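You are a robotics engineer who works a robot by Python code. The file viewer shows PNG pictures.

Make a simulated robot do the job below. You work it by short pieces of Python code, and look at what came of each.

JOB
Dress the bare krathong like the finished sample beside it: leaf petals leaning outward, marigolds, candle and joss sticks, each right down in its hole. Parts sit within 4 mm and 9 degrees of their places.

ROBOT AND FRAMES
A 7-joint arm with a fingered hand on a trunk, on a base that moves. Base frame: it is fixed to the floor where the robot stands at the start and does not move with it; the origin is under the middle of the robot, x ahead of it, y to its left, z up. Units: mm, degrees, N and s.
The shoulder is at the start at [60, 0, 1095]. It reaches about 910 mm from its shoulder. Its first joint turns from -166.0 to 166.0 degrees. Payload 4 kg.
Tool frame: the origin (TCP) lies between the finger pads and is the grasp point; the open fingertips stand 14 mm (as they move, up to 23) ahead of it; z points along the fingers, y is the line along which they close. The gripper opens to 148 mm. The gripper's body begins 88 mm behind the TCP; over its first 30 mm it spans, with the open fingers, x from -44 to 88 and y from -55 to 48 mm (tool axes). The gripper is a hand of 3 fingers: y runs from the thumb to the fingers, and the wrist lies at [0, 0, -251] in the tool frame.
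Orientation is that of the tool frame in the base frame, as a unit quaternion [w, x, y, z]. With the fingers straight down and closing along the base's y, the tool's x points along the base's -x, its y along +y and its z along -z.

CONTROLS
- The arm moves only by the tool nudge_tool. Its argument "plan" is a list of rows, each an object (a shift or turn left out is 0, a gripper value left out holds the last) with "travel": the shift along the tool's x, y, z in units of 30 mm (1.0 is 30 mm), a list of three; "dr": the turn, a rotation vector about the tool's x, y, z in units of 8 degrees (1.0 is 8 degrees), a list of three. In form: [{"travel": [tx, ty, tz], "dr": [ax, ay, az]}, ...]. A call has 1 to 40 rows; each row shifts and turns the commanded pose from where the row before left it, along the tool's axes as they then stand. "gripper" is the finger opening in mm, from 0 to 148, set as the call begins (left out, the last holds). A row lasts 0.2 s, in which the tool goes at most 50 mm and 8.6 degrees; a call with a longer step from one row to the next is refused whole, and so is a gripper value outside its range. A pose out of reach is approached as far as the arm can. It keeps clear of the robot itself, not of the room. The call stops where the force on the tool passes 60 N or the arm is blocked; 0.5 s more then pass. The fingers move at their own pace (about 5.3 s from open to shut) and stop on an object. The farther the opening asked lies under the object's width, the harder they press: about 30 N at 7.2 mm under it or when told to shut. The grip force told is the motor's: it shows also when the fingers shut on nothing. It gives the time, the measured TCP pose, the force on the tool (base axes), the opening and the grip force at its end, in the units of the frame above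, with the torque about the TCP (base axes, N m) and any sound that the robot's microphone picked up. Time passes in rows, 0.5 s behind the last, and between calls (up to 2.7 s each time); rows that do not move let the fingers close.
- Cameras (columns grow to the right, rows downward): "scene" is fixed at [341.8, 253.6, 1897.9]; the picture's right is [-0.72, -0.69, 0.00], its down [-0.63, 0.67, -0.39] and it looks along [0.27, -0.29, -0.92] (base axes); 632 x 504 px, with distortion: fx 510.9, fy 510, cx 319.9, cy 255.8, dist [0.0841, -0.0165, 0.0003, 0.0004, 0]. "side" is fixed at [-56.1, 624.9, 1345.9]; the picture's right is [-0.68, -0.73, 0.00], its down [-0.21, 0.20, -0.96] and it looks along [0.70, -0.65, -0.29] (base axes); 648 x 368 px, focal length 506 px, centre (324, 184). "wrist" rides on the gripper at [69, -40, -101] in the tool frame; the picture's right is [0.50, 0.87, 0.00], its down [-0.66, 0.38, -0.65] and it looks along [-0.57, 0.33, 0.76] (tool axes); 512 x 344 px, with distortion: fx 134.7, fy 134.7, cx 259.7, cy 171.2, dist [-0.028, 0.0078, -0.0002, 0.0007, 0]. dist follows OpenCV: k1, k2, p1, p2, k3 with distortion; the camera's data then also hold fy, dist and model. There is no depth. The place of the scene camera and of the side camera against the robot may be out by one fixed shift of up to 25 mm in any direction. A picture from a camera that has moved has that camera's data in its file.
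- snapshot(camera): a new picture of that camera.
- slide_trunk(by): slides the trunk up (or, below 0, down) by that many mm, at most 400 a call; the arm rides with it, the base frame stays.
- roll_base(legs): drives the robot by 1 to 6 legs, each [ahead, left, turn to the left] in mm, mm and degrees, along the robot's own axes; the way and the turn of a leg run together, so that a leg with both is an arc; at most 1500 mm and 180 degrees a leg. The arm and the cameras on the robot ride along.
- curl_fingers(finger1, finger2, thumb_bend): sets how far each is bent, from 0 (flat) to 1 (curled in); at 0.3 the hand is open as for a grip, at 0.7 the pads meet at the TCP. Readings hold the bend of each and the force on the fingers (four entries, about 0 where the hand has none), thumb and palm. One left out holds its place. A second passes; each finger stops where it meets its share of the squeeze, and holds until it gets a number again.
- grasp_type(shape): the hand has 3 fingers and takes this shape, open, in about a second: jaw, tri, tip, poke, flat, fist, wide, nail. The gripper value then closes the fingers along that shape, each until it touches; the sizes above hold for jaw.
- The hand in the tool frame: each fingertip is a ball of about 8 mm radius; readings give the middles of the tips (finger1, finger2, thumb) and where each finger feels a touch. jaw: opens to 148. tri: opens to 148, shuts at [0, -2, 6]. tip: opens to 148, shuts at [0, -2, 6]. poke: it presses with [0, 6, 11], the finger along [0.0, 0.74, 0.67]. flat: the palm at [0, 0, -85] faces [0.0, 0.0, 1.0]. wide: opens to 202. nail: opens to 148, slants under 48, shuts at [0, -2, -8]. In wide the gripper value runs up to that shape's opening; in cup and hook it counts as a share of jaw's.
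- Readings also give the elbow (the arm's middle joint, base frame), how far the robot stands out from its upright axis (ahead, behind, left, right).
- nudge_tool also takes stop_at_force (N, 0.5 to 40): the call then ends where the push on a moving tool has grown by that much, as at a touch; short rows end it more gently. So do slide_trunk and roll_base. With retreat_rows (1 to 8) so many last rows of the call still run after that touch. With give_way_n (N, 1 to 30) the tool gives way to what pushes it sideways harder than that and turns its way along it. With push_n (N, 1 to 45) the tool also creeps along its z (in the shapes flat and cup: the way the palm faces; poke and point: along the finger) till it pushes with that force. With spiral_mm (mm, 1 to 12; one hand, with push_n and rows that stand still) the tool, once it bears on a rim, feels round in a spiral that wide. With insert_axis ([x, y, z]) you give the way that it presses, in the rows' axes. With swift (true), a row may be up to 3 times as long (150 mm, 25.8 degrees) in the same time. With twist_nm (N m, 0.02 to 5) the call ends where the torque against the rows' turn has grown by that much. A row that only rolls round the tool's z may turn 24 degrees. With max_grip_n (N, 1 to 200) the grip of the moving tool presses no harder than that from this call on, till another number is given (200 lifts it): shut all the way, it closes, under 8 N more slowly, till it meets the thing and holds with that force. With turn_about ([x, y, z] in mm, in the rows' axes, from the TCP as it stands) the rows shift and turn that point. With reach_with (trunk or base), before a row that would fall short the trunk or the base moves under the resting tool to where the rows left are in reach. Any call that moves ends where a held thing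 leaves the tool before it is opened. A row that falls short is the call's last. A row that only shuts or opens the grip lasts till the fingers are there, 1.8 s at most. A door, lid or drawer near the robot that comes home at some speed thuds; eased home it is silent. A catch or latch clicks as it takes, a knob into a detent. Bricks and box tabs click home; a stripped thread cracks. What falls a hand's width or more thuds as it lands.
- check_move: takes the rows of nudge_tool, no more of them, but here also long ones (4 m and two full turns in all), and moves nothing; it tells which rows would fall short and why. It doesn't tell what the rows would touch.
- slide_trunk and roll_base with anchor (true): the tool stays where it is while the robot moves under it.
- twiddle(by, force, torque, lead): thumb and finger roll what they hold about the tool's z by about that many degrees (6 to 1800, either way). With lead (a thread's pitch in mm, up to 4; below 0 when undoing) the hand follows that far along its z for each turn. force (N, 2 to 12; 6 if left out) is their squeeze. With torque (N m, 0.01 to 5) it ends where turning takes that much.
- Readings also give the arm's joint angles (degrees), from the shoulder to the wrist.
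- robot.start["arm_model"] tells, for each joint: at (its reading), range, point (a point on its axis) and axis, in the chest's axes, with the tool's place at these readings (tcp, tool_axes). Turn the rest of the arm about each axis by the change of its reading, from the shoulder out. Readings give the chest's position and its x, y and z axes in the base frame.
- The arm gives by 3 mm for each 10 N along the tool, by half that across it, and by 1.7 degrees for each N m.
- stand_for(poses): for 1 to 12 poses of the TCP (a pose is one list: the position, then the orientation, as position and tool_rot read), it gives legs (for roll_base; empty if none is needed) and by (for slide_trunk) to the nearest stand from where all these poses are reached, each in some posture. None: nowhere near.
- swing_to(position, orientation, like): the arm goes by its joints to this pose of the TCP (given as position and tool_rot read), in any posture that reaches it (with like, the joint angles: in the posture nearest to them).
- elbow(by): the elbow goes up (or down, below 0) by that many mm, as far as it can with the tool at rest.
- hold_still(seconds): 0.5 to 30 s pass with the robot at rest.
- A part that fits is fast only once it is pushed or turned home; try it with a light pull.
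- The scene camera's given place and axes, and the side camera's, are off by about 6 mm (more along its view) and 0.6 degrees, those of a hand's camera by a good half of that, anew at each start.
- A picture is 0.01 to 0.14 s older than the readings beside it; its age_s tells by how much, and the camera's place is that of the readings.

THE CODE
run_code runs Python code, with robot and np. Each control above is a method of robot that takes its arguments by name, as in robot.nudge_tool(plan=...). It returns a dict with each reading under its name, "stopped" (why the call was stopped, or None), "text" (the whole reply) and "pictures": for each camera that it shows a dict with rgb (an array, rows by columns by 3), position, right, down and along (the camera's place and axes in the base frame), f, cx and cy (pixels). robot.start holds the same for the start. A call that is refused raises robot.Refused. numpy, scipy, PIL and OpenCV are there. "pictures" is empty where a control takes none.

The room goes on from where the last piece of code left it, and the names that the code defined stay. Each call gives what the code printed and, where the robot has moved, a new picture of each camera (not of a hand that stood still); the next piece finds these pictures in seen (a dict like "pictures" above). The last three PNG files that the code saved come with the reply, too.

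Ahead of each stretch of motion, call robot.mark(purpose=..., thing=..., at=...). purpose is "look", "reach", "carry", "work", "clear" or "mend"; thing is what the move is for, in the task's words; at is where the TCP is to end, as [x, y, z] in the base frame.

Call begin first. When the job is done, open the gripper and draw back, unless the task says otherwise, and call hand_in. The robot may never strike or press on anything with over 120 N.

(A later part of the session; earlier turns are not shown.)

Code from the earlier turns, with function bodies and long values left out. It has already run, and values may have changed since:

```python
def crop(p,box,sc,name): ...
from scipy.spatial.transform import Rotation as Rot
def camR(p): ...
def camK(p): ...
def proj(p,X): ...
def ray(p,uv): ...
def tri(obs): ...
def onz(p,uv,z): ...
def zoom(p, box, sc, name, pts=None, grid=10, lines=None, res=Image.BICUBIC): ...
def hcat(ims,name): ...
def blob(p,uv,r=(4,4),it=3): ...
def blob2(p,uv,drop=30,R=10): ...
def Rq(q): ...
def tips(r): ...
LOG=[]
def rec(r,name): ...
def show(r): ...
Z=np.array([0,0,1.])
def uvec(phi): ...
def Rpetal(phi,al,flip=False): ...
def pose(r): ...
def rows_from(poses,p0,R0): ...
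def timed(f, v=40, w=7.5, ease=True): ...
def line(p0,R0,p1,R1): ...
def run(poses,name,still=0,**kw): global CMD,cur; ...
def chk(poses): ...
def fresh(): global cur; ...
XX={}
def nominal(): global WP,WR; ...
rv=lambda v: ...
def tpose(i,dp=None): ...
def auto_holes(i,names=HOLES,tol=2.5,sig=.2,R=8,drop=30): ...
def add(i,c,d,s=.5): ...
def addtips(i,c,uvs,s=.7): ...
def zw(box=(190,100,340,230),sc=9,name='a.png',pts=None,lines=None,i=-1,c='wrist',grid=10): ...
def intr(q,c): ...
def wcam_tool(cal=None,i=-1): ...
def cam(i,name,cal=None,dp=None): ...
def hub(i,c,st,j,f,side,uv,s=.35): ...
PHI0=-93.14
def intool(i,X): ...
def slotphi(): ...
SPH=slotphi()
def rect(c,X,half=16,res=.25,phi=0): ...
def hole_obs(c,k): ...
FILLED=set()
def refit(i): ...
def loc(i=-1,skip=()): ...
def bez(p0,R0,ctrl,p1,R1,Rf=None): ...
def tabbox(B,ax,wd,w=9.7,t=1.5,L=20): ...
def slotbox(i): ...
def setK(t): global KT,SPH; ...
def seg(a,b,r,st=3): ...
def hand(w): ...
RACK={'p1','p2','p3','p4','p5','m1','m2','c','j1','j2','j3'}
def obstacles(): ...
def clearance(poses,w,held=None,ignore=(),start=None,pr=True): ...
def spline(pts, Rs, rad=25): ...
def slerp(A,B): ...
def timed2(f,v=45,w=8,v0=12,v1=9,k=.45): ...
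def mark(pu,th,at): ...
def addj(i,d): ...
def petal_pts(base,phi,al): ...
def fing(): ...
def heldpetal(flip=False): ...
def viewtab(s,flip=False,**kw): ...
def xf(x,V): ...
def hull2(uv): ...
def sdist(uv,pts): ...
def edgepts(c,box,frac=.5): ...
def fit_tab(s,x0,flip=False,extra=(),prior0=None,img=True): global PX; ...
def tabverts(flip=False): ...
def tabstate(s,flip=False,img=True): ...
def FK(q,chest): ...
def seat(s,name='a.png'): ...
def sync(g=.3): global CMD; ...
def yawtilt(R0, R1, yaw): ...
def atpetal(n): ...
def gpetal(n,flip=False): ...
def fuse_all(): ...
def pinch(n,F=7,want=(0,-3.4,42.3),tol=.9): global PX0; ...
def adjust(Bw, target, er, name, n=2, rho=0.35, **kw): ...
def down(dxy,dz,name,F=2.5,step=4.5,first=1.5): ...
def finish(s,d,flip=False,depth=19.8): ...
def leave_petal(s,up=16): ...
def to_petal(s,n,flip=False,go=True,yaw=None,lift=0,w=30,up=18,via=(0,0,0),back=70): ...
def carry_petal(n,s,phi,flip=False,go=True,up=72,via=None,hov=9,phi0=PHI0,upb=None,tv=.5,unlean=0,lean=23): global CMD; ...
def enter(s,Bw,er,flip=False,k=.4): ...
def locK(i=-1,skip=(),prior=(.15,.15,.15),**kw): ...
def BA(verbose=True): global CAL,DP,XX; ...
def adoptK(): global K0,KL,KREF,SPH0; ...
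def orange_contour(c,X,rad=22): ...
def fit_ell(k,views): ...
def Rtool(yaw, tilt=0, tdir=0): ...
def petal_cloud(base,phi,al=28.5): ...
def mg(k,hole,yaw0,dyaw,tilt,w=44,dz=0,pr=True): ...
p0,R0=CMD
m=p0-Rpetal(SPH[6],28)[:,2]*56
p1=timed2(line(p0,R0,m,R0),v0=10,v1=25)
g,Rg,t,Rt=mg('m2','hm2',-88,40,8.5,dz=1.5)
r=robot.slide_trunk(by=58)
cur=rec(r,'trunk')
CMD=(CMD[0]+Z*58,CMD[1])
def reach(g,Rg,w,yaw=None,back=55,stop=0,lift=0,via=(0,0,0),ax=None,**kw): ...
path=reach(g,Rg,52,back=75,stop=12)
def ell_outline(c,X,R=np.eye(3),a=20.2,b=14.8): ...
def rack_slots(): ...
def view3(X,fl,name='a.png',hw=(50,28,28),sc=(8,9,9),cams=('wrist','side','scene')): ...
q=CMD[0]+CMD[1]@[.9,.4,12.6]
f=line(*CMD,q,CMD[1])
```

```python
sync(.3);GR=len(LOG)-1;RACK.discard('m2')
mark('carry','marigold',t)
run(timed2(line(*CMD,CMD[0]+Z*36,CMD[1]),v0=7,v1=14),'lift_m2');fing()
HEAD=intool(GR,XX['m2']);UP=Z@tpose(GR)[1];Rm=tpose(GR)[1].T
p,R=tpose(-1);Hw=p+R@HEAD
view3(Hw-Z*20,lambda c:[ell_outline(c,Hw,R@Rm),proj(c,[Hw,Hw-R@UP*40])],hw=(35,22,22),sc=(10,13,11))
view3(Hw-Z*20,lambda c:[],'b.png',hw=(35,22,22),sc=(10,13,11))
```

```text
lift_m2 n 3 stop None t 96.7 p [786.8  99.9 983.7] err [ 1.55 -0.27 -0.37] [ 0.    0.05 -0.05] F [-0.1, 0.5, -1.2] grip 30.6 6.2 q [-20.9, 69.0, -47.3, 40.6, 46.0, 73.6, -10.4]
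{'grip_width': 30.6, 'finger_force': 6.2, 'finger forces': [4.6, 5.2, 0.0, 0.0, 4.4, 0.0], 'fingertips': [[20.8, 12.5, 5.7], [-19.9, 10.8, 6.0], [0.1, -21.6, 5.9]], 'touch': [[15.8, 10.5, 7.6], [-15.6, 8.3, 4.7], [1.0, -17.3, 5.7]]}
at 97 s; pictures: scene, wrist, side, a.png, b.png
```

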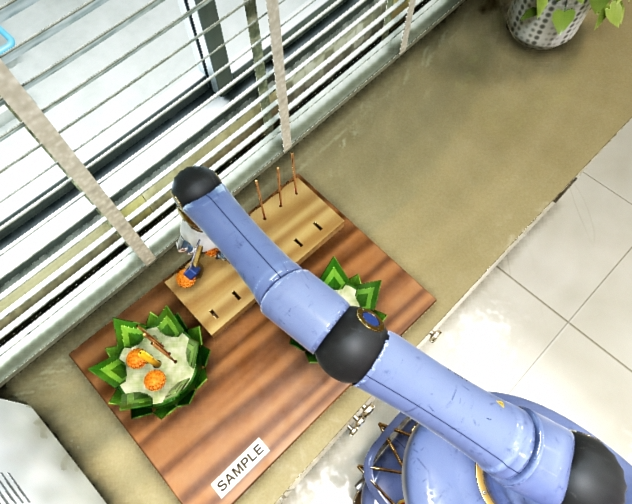

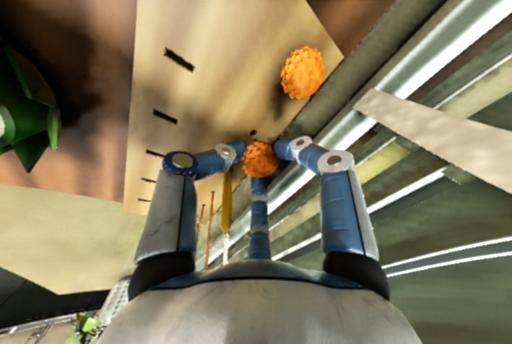

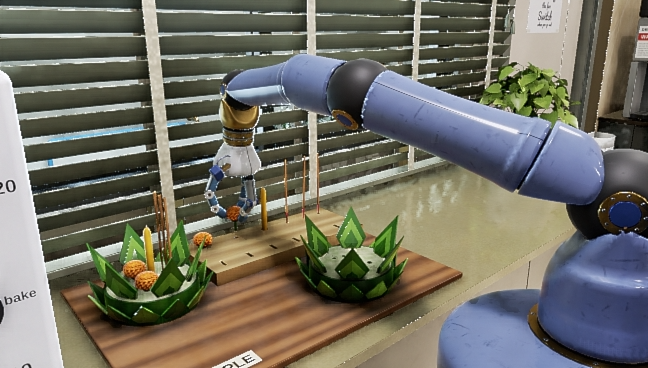

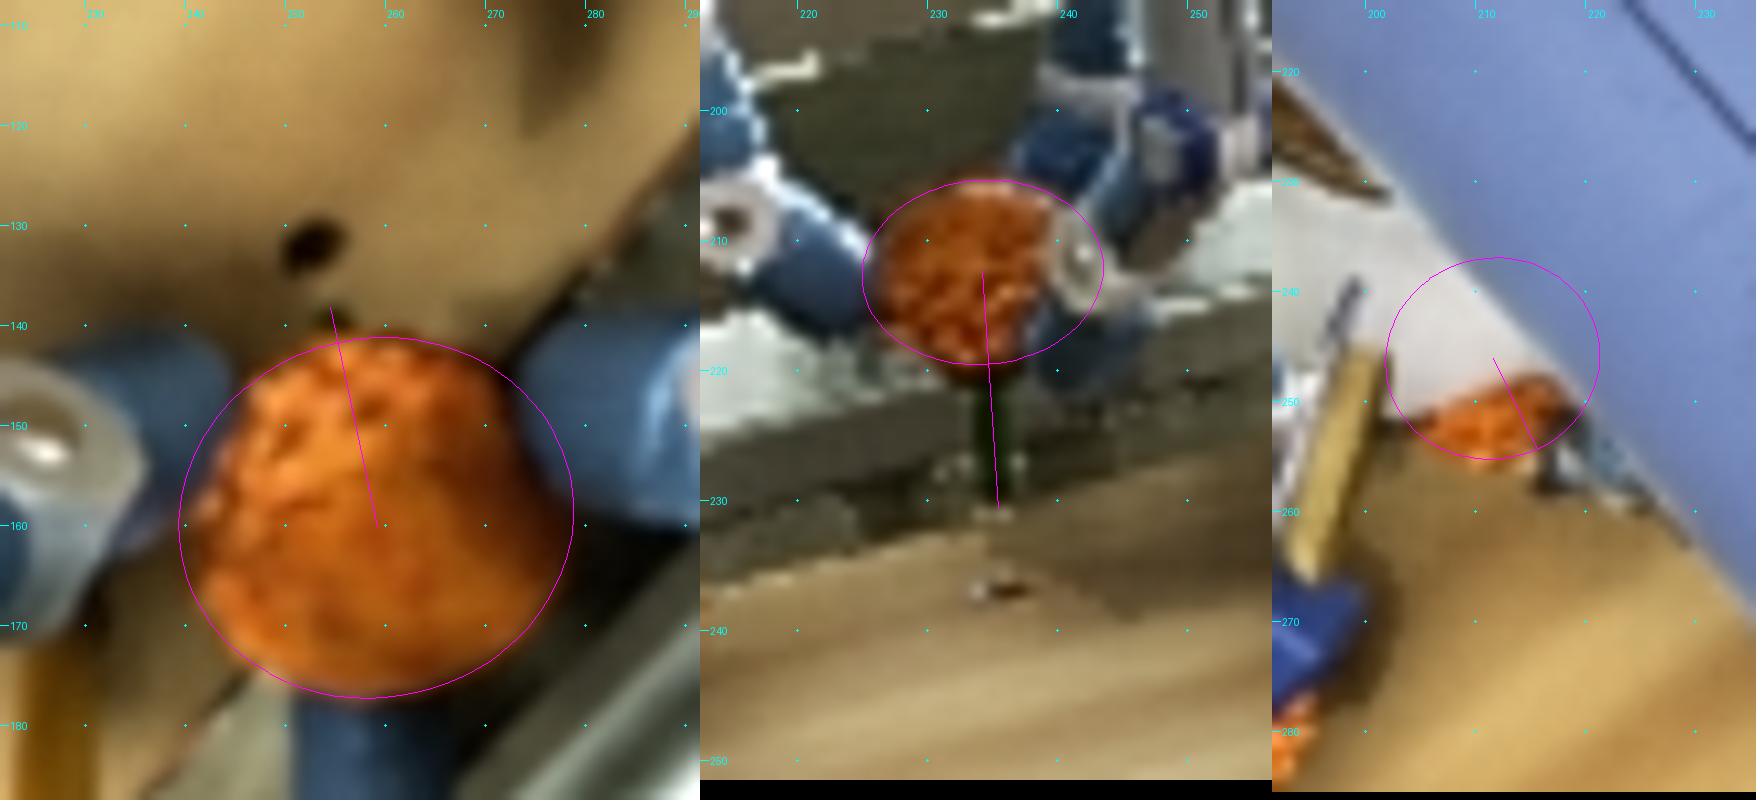

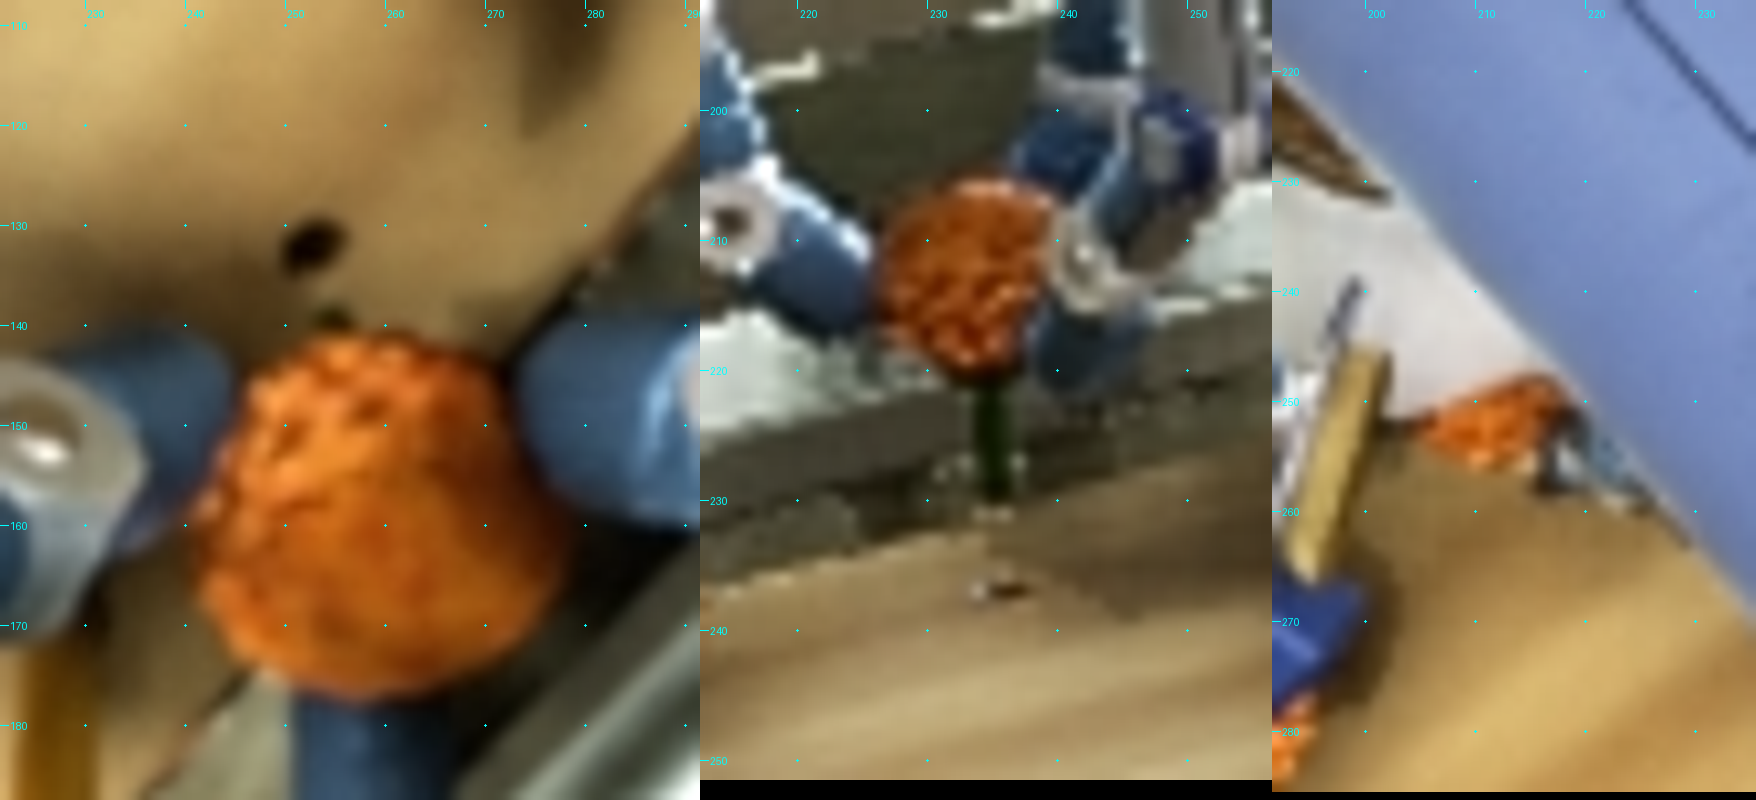

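```python
X,e=tri([(cam(-1,'wrist'),np.array((254.7,139.1))),(cam(-1,'side'),np.array((235.2,230.2)))]);print(X-Hw,e,onz(cam(-1,'wrist'),(252.7,132.1),925.3),onz(cam(-1,'scene'),(216.7,257.2),925.3))
TIP=HEAD-UP*38.7
def upright(R,up):
    a=np.cross(R@up,Z);return Rot.from_rotvec(a/max(np.linalg.norm(a),1e-9)*np.arcsin(np.linalg.norm(a))).as_matrix()@R
def carry_peg(hole,Rt,held,w,ztip,yaw=None,hov=9,first=None,via=(0,0,0),**kw):
    p0,R0=CMD;R1=upright(Rt,UP);h=XX[hole]+Z*hov-R1@TIP;b=np.r_[h[:2],ztip-(R1@TIP)[2]]
    Rf=slerp(R0,R1) if yaw is None else yawtilt(R0,R1,yaw)
    a=p0+(b-p0)*[.3,.3,1]+via if first is None else p0+first
    L0,L1=np.linalg.norm(a-p0),np.linalg.norm(b-a);k=L0/(L0+L1)*.7
    path=timed2(spline([p0,a,b,h],[lambda t:Rf(t*k),lambda t:Rf(k+t*(1-k)),R1],[40,30]),v0=14,v1=6,w=8.3)
    clearance(path,w,held,**kw);return path
heldm=lambda:np.vstack([seg(HEAD,TIP,3),[np.r_[HEAD,17]]])
path=carry_peg('hm2',Rt,heldm(),31,1022);chk(path+[(path[-1][0]-Z*30,path[-1][1])])
```

```text
[  0.49  -0.23 -39.15] [array([ 0.19, -0.15]), array([ 0.13, -0.04])] [786.1   99.39 925.3 ] [786.54 100.04 925.3 ]
clear 12 {'c': (15.8, 0), 's6': (19.5, 5), 's5': (25.6, 11), 's4': (24.8, 11), 'kr': (6.0, 11), 'rack': (15.6, 0)}
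every row is in reach
fingertips at the last pose, as now bent (base frame): [[508.0, 85.0, 958.0], [535.0, 54.0, 957.0], [497.0, 47.0, 953.0]]
at 97 s; pictures: scene, wrist, side
```

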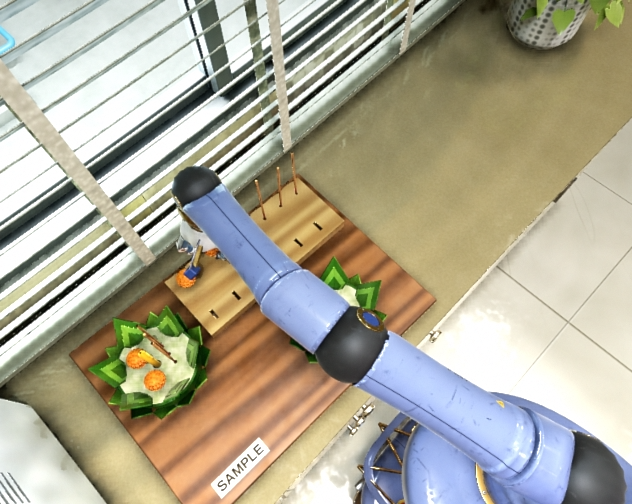

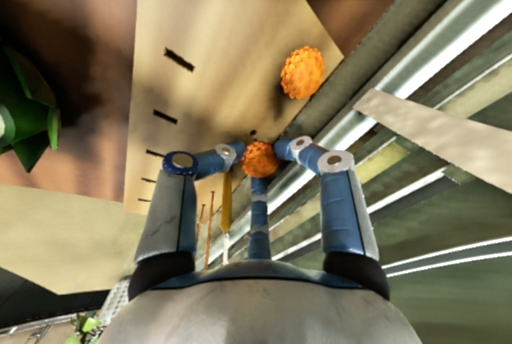

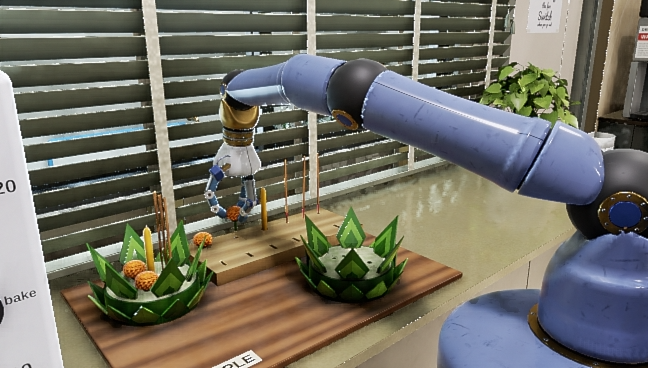

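```python
run(path,'hov_m2');locK(skip=['hm2'])
def circ(X,r): return [X+uvec(a)*r for a in range(0,361,15)]
def pegstate(hole,top=None,r=4,hw=(26,20,20),sc=(14,12,12),img=True):
    p,R=tpose(-1);T=p+R@TIP;d=T-XX[hole];u=R@UP;er=np.degrees(np.cross(Z,u))
    print('tip-hole',d,'tilt',er,'lag',p-CMD[0])
    if img:
        view3(T,lambda c:[proj(c,[T,T+u*(top or 39)]),proj(c,circ(XX[hole],r)),proj(c,circ(T,.6))],hw=hw,sc=sc)
    return d,er,T
d,er,T=pegstate('hm2');fing()
```

```text
hov_m2 n 12 stop None t 99.5 p [512.6  60.1 992.4] err [ 0.61 -0.78  0.57] [-0.12  0.09 -0.56] F [0.4, 0.1, -0.8] grip 30.6 6.2 q [-42.8, 24.4, -48.3, 122.2, 38.1, 41.6, -72.6]
K [-15.99  -0.35 -11.6 ] dp [ 0.88  0.15  0.05  0.   -0.02  0.  ] wr.hm1:0.20 wr.hj2:0.14 si.hm1:0.15
tip-hole [ 0.28 -0.88 10.01] tilt [-0.11  0.08  0.  ] lag [ 0.29 -0.79  1.01]
{'grip_width': 30.6, 'finger_force': 6.2, 'finger forces': [4.7, 4.8, 0.0, 0.0, 4.8, 0.1], 'fingertips': [[20.8, 12.5, 5.7], [-19.9, 10.8, 6.0], [0.1, -21.6, 5.9]], 'touch': [[15.9, 9.8, 6.3], [-14.9, 8.5, 5.8], [0.8, -17.3, 6.1]]}
at 99 s; pictures: scene, wrist, side, a.png
```

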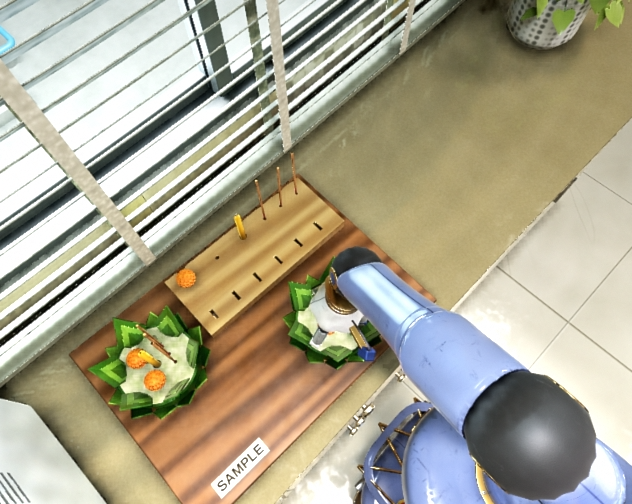

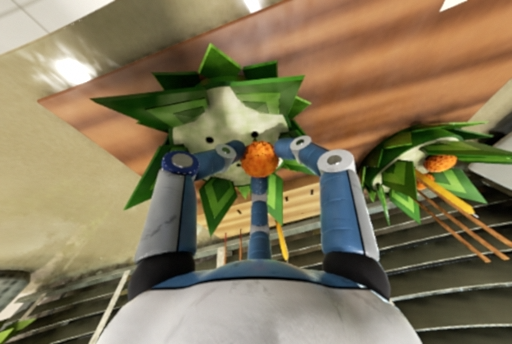

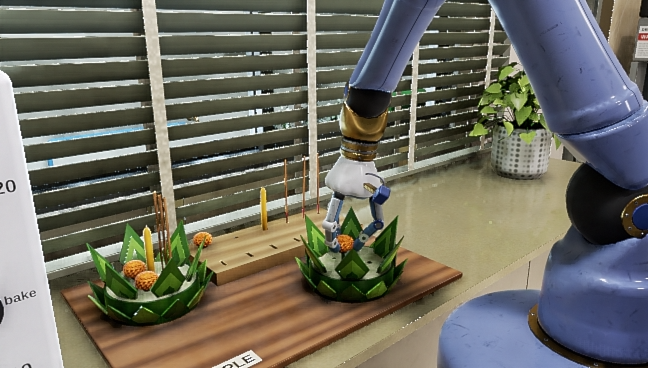

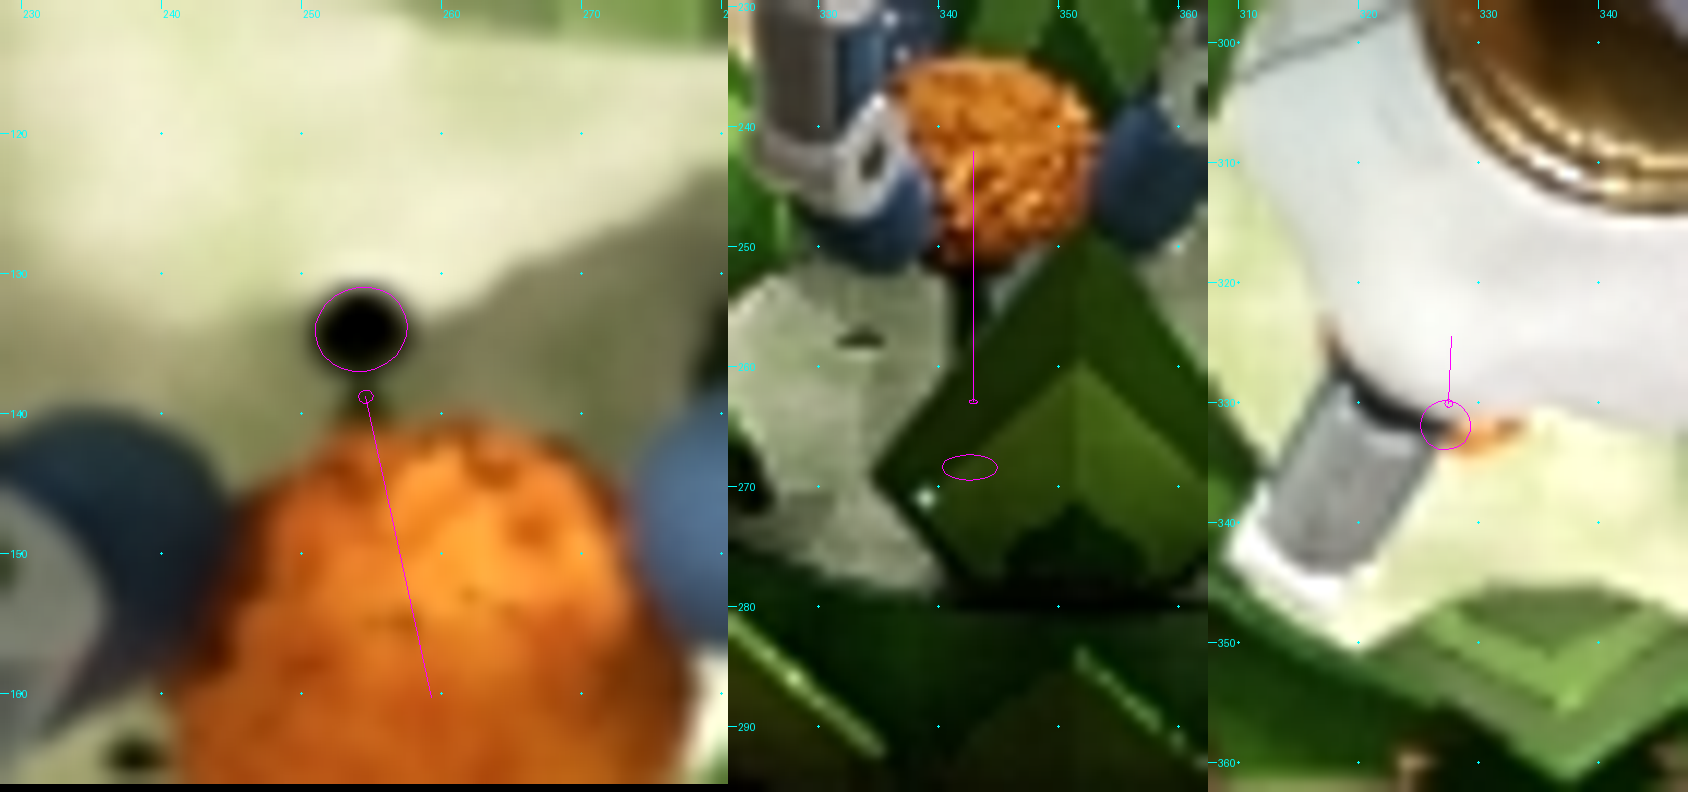

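```python
def enter_peg(hole,T,er,nm,k=0,lim=1.7,z1=2.5,z2=6,**kw):
    sync();adjust(T,XX[hole]+Z*z1,er*k,'adj_'+nm);locK(skip=[hole]);d,er,T=pegstate(hole,**kw)
    if np.linalg.norm(d[:2])>lim: print('off');return d
    lag=tpose(-1)[0]-CMD[0]
    down(-(d-.5*lag)[:2]*.8,d[2]+z2,'ins_'+nm);locK(skip=[hole]);d,er,T=pegstate(hole,**kw);fing();return d
d=enter_peg('hm2',T,er,'m2')
```

```text
adj_m2 n 2 stop None t 100.3 p [512.   60.9 984.8] err [ 0.12 -0.43 -0.07] [-0.09  0.06 -0.4 ] F [0.3, -0.1, 0.6] grip 30.6 6.0 q [-41.9, 25.2, -47.3, 122.5, 39.2, 40.8, -73.6]
K [-16.    -0.35 -11.63] dp [ 1.08  0.13  0.4  -0.01 -0.03  0.02] wr.hm1:0.06 wr.hj2:0.06 si.hm1:0.16
tip-hole [ 0.48 -0.33  3.17] tilt [-0.1   0.07  0.  ] lag [ 0.62 -0.69  1.13]
ins_m2 n 3 stop None t 101.3 p [512.2  62.5 976.2] err [0.46 1.18 0.49] [-0.09  0.06 -0.4 ] F [0.6, -1.1, -0.6] grip 30.6 6.2 q [-40.8, 26.2, -45.8, 123.0, 40.9, 39.4, -74.9]
K [-15.97  -0.35 -11.63] dp [ 0.24  0.11  0.06  0.   -0.01  0.01] wr.hj1:0.13 wr.hj2:0.09 si.hm1:0.20
tip-hole [-0.33  1.22 -6.19] tilt [-0.11  0.13  0.  ] lag [0.01 0.87 0.94]
{'grip_width': 30.6, 'finger_force': 6.2, 'finger forces': [4.7, 4.6, 0.0, 0.0, 4.9, 0.0], 'fingertips': [[20.8, 12.5, 5.7], [-19.9, 10.8, 6.0], [0.1, -21.6, 5.9]], 'touch': [[15.4, 10.3, 6.8], [-14.5, 8.2, 6.3], [1.4, -16.8, 4.6]]}
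at 101 s; pictures: scene, wrist, side, a.png
```

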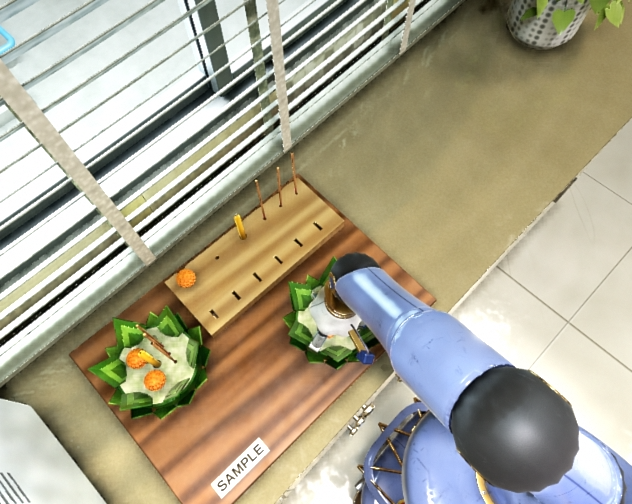

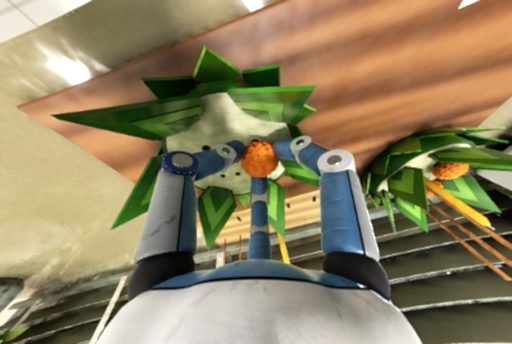

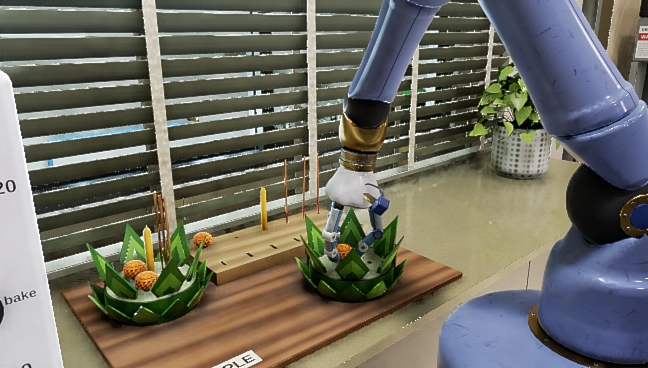

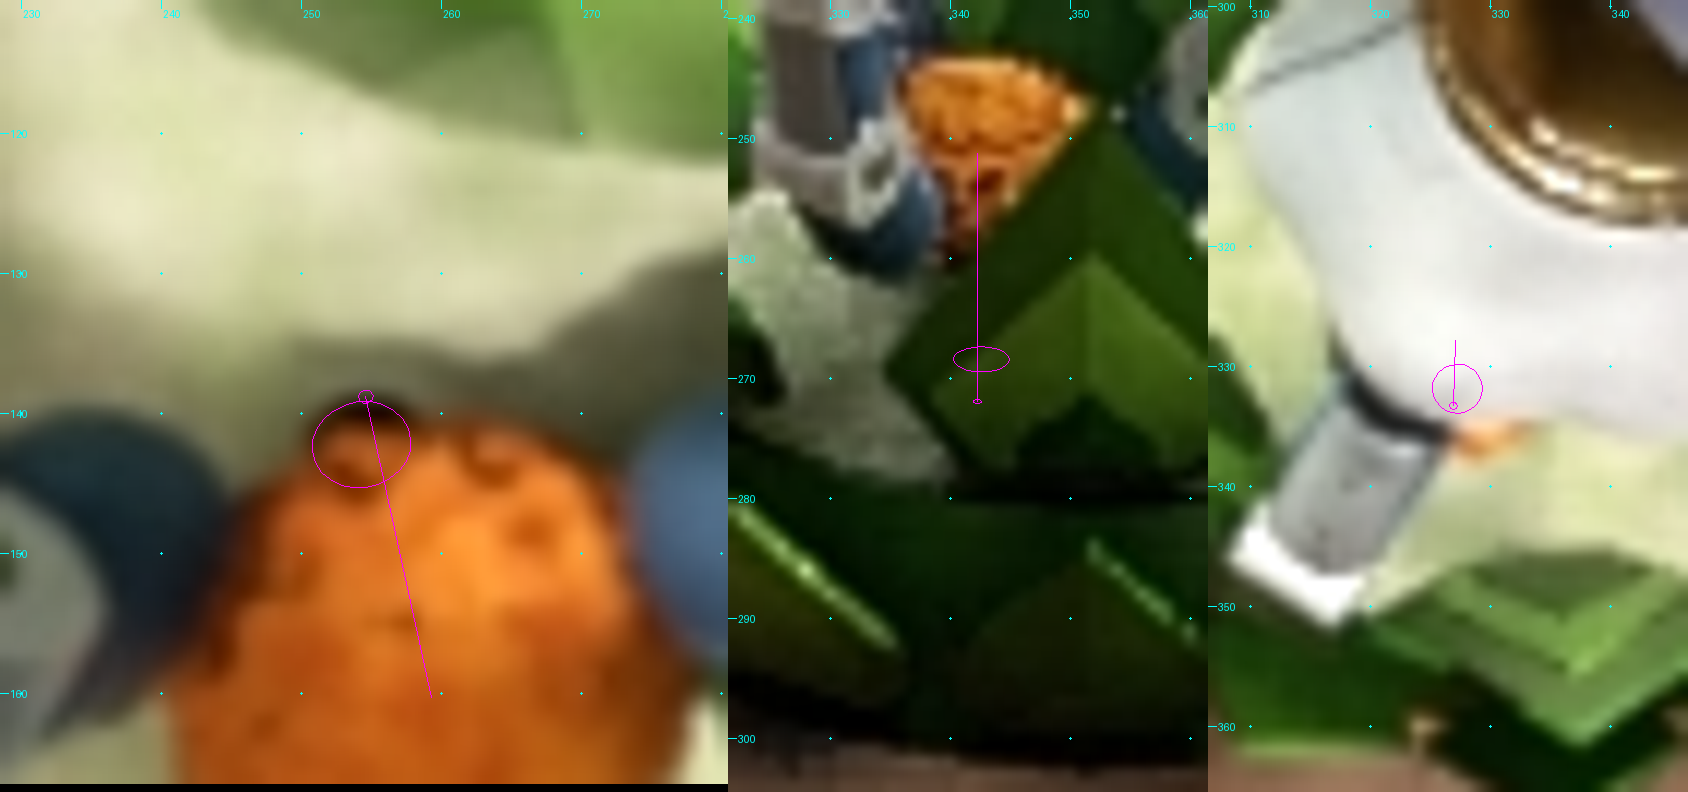

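```python
down([.1,-.7],13.9,'seat_m2',first=4.5);locK(skip=['hm2']);d,er,T=pegstate('hm2',img=False);fing()
clearance([(CMD[0]+Z*80,CMD[1])],40)
if d[2]<-18.5:
    mark('clear','marigold',CMD[0]+Z*80)
    run([],'open_m2',still=1,gripper=40);FILLED.add('hm2');locK();sync();fing()
Hh=XX['hm2']+Z*17
view3(Hh,lambda c:[ell_outline(c,Hh)]+[proj(c,petal_pts(XX['s%d'%s],SPH[s],28.3)) for s in (4,5)])
```

```text
seat_m2 n 4 stop None t 102.5 p [511.6  62.1 961.1] err [-0.24  1.48 -0.71] [-0.09  0.06 -0.4 ] F [-0.4, 0.1, 0.1] grip 30.5 5.6 q [-38.6, 27.7, -43.5, 123.6, 43.4, 37.6, -77.4]
K [-15.97  -0.33 -11.62] dp [ 0.4  -0.02  0.3  -0.01 -0.01  0.01] wr.hj1:0.10 wr.hj2:0.09 si.hm1:0.13
tip-hole [ -0.72  -0.16 -20.99] tilt [-0.13  0.04  0.  ] lag [-0.54  0.22  0.04]
{'grip_width': 30.5, 'finger_force': 5.6, 'finger forces': [5.0, 5.0, 0.1, 0.0, 4.5, 0.1], 'fingertips': [[20.8, 12.5, 5.7], [-19.9, 10.8, 6.0], [0.1, -21.6, 5.9]], 'touch': [[16.6, 9.0, 7.0], [-15.0, 8.5, 6.0], [0.5, -17.2, 6.2]]}
clear 1 {'s5': (17.6, 0), 's3': (24.2, 0), 's4': (17.5, 0), 'kr': (24.5, 0)}
open_m2 n 1 stop None t 103.7 p [511.6  61.9 961.3] err [-0.24  1.28 -0.51] [-0.09  0.06 -0.4 ] F [0.5, -0.1, -0.1] grip 38.3 0.1 q [-38.6, 27.7, -43.5, 123.6, 43.4, 37.6, -77.4]
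K [-15.97  -0.31 -11.62] dp [ 0.53 -0.13  0.29 -0.   -0.    0.01] wr.hc:0.19 wr.hj1:0.08 wr.hj2:0.05
{'grip_width': 38.3, 'finger_force': 0.1, 'finger forces': [0.0, 0.0, 0.1, 0.1, 0.0, 0.1], 'fingertips': [[24.9, 13.9, 6.1], [-23.6, 13.9, 5.8], [0.3, -27.9, 5.4]], 'touch': None}
at 104 s; pictures: scene, wrist, side, a.png
```

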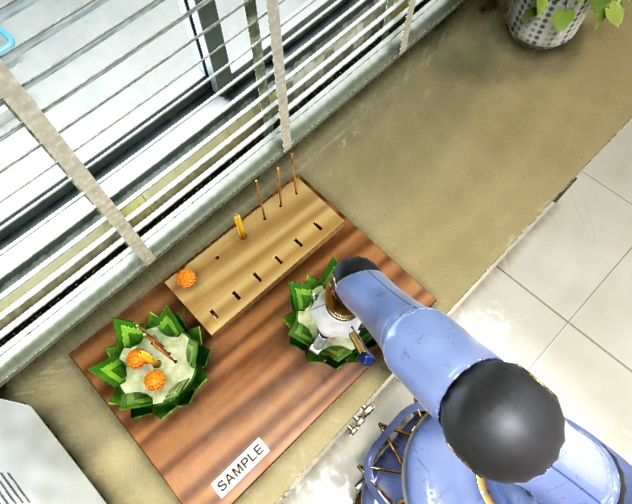

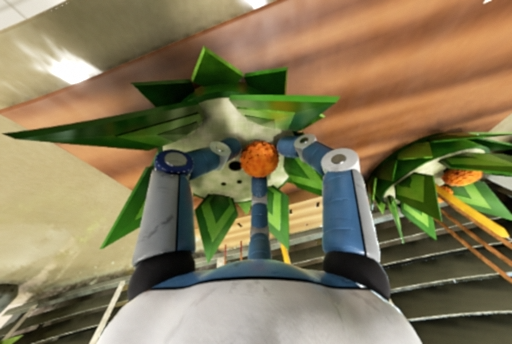

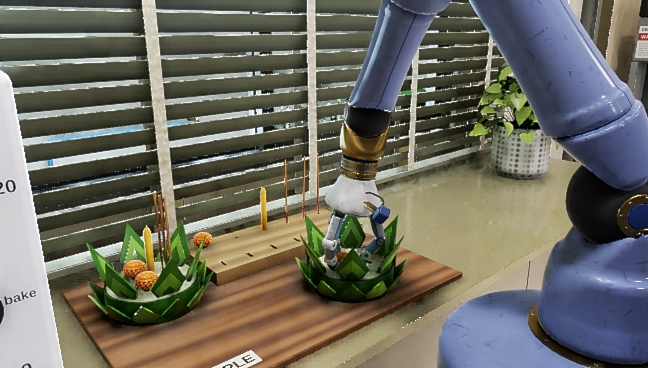

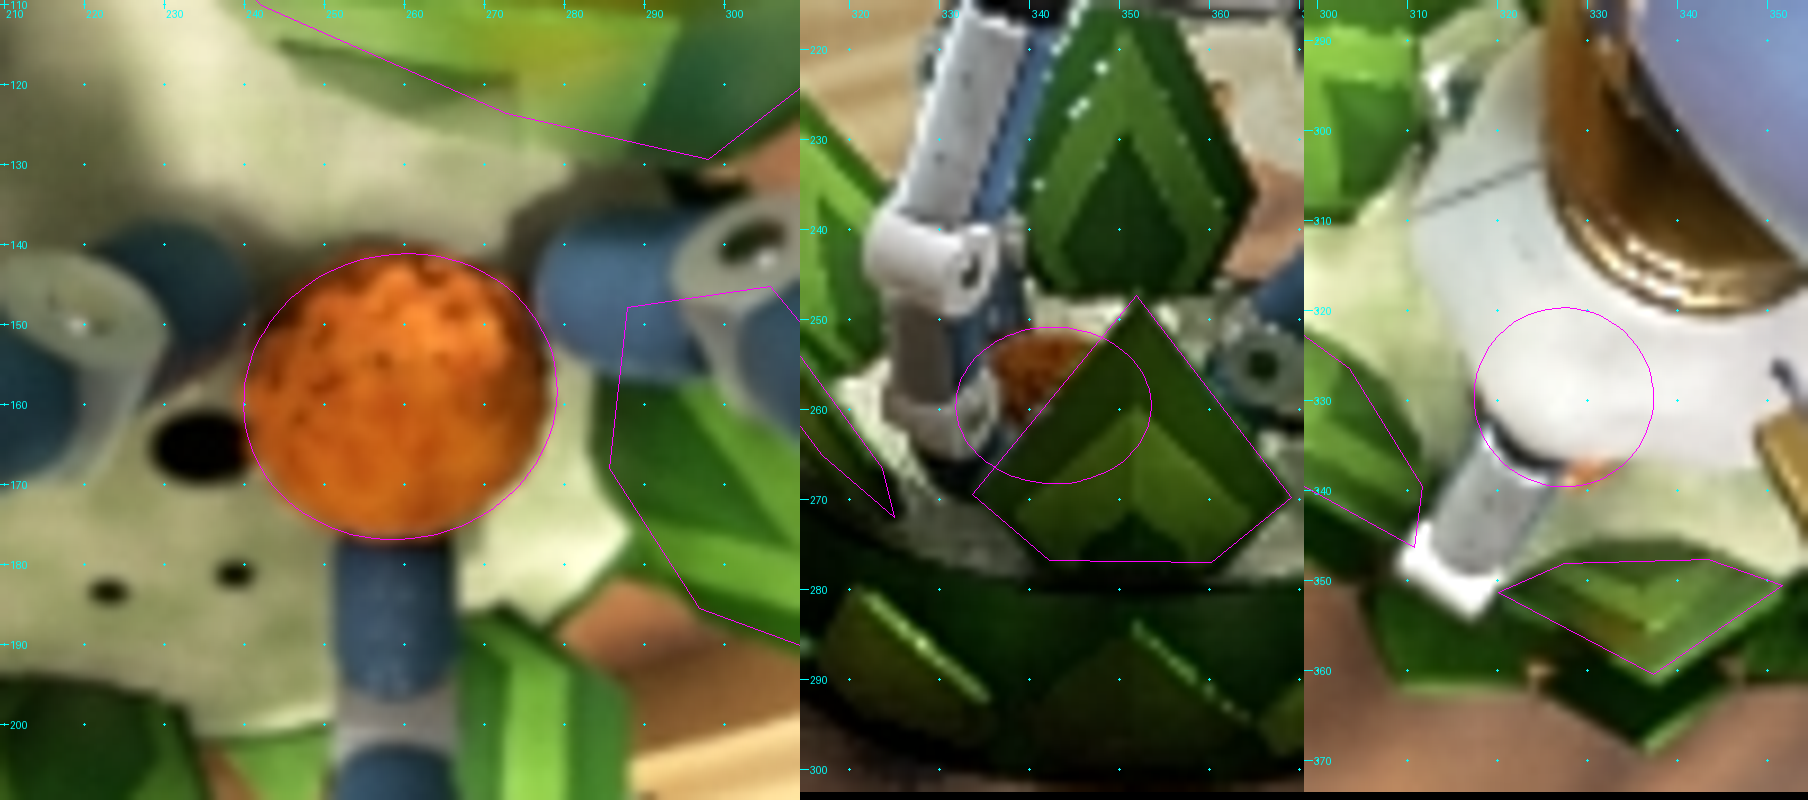

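```python
up=timed2(line(*CMD,CMD[0]+[3,-3,72],CMD[1]),v0=8,v1=28);clearance(up,39)
run(up,'back_m2')
g,Rg,t,Rt=mg('m1','hm1',-48,-113,12,w=40,dz=1)
g=g+[0,.5,.6]
path=reach(g,Rg,48,back=85,stop=12,lift=22,via=[0,-12,0]);chk(path+[(g,Rg),(g+Z*36,Rg)])
```

```text
clear 4 {'hm2': (-0.4, 0), 's6': (27.6, 0), 's5': (8.7, 0), 's3': (15.9, 0), 's4': (7.3, 0), 'kr': (6.7, 0)}
back_m2 n 4 stop None t 104.9 p [ 511.4   58.5 1033.3] err [-3.3   0.89 -0.56] [-0.09  0.03  0.22] F [-0.4, -0.3, 0.2] grip 38.6 0.0 q [-47.1, 19.6, -53.2, 120.0, 31.1, 46.6, -67.1]
m1 -48 -113 rack {'m1': (6.9, 0), 'sample': (8.6, 0), 'blind': (20.0, 0), 'rack': (3.3, 0)} 
   kr {'s1': (26.6, 0), 'hm2': (1.5, 0), 's3': (8.8, 0), 's2': (9.4, 0), 's4': (14.5, 0), 'kr': (5.5, 0)}
clear 11 {'m1': (7.1, 10), 's6': (26.1, 1), 's5': (26.1, 1), 'sample': (9.2, 9), 'blind': (23.6, 10), 'rack': (16.1, 10)}
every row is in reach
fingertips at the last pose, as now bent (base frame): [[784.0, 205.0, 980.0], [816.0, 168.0, 985.0], [770.0, 158.0, 975.0]]
at 105 s; pictures: scene, wrist, side
```

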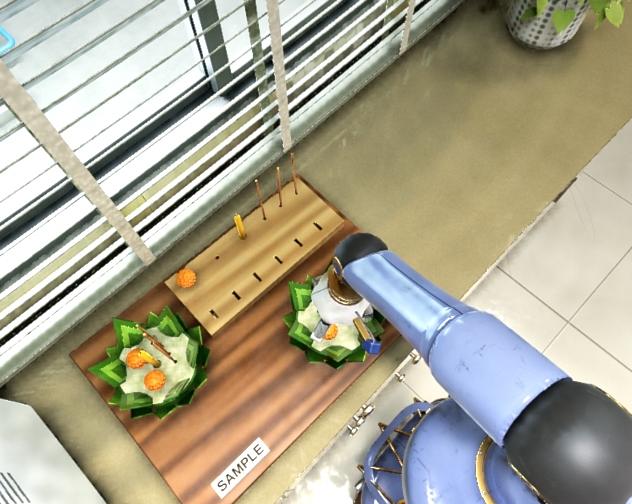

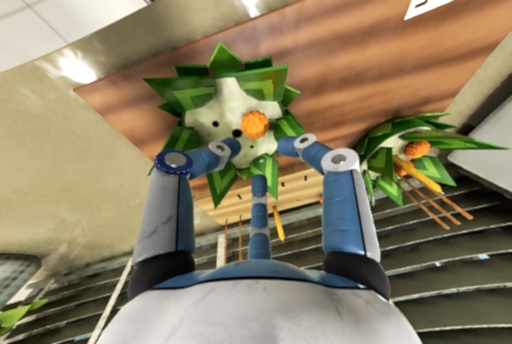

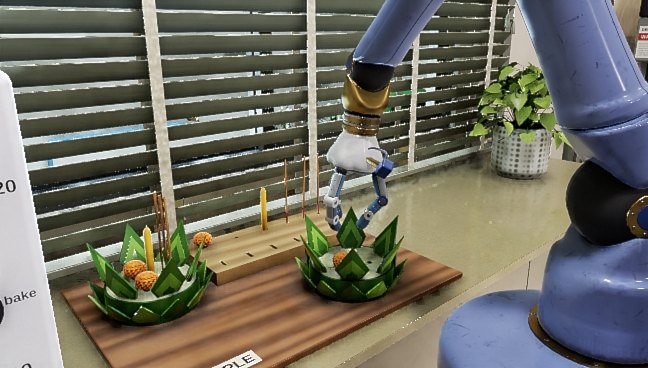

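```python
locK();sync()
for a in [(-54,-102),(-54,-98),(-54,-94),(-58,-96),(-5,-150),(5,-160)]: mg('m1','hm1',*a,11,w=38,dz=1)
view3(Hh,lambda c:[ell_outline(c,Hh)])
```

```text
K [-15.98  -0.35 -11.62] dp [ 0.57  0.28  0.21  0.02 -0.04  0.01] wr.hm1:0.04 wr.hj3:0.08 si.hm1:0.09
m1 -54 -102 rack {'m1': (6.9, 0), 'sample': (14.9, 0), 'blind': (20.8, 0), 'rack': (4.0, 0)} 
   kr {'s1': (29.8, 0), 'hm2': (5.5, 0), 's3': (10.6, 0), 's2': (8.1, 0), 's4': (14.4, 0), 'kr': (6.0, 0)}
m1 -54 -98 rack {'m1': (6.9, 0), 'sample': (14.9, 0), 'blind': (20.8, 0), 'rack': (4.0, 0)} 
   kr {'hm2': (8.5, 0), 's3': (12.2, 0), 's2': (6.3, 0), 's4': (13.5, 0), 'kr': (5.8, 0)}
m1 -54 -94 rack {'m1': (6.9, 0), 'sample': (14.9, 0), 'blind': (20.8, 0), 'rack': (4.0, 0)} 
   kr {'hm2': (11.4, 0), 's3': (13.8, 0), 's2': (4.6, 0), 's4': (13.2, 0), 'kr': (5.8, 0)}
m1 -58 -96 rack {'m1': (6.9, 0), 'sample': (18.7, 0), 'blind': (22.8, 0), 'rack': (3.4, 0)} 
   kr {'hm2': (7.1, 0), 's3': (11.2, 0), 's2': (7.1, 0), 's4': (13.7, 0), 'kr': (5.8, 0)}
m1 -5 -150 rack {'m1': (6.9, 0), 'sample': (17.6, 0), 'blind': (22.5, 0), 'rack': (5.2, 0)} 
   kr {'s1': (25.4, 0), 'hm2': (6.3, 0), 's3': (12.1, 0), 's2': (7.1, 0), 's4': (17.5, 0), 'kr': (7.1, 0)}
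m1 5 -160 rack {'m1': (6.9, 0), 'sample': (22.8, 0), 'blind': (27.7, 0), 'rack': (4.7, 0)} 
   kr {'s1': (24.6, 0), 'hm2': (6.7, 0), 's3': (12.0, 0), 's2': (6.3, 0), 's4': (18.6, 0), 'kr': (6.5, 0)}
at 105 s; pictures: a.png
```

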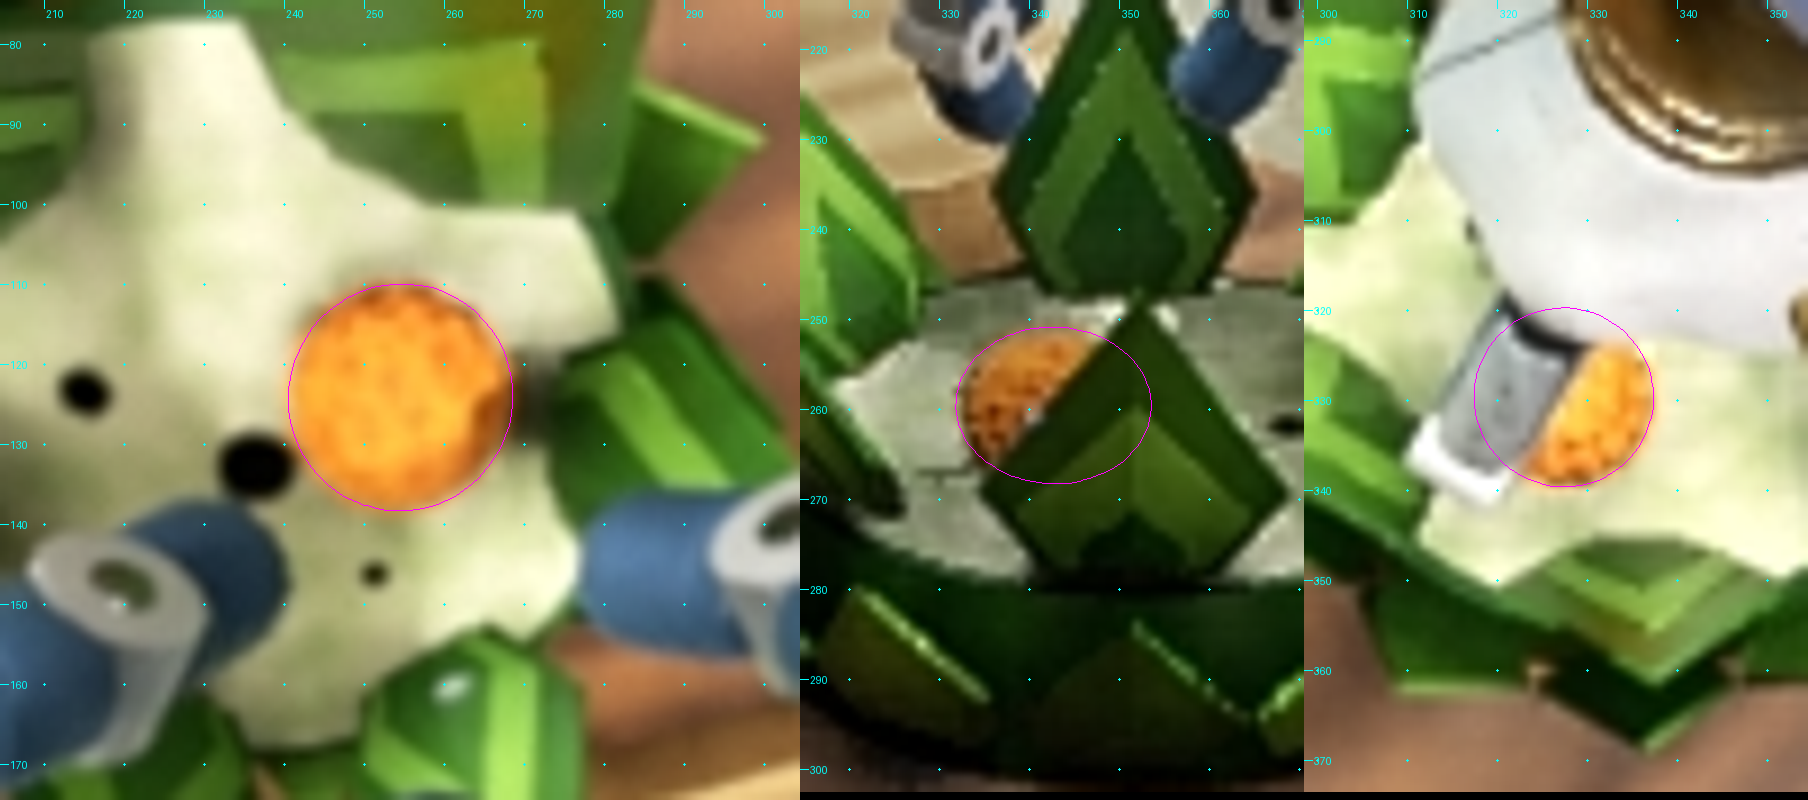

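```python
g,Rg,t,Rt=mg('m1','hm1',-54,-100,11.5,w=38,dz=1);g=g+[0,.3,.6]
path=reach(g,Rg,48,back=85,stop=12,lift=22,via=[0,-12,0])
ok=robot.check_move(plan=rows_from(path+[(g,Rg),(g+Z*34,Rg)],*CMD))['text'];print(ok)
if ok.startswith('every'):
    mark('reach','marigold',g);run(path,'pre_m1',gripper=48)
    print(intool(-1,XX['m1']),tpose(-1)[0]-CMD[0])
    view3(XX['m1'],lambda c:[ell_outline(c,XX['m1'])])
```

```text
m1 -54 -100 rack {'m1': (6.9, 0), 'sample': (14.4, 0), 'blind': (21.3, 0), 'rack': (3.7, 0)} 
   kr {'hm2': (6.9, 0), 's3': (11.4, 0), 's2': (7.5, 0), 's4': (13.3, 0), 'kr': (5.7, 0)}
clear 11 {'m1': (7.2, 10), 's6': (25.8, 1), 's5': (26.1, 1), 'sample': (14.9, 9), 'blind': (24.7, 10), 'rack': (16.1, 10)}
every row is in reach
fingertips at the last pose, as now bent (base frame): [[788.0, 205.0, 978.0], [816.0, 165.0, 982.0], [769.0, 160.0, 973.0]]
pre_m1 n 11 stop None t 107.7 p [788.6 172.5 960.3] err [ 2.1  -2.22 -0.94] [ 0.18 -0.19 -0.04] F [0.3, -0.8, 0.6] grip 46.2 0.2 q [-26.4, 69.7, -42.9, 42.1, 43.8, 67.0, -38.2]
[ 1.48 -0.14 18.7 ] [ 0.76 -1.49 -0.28]
at 108 s; pictures: scene, wrist, side, a.png
```

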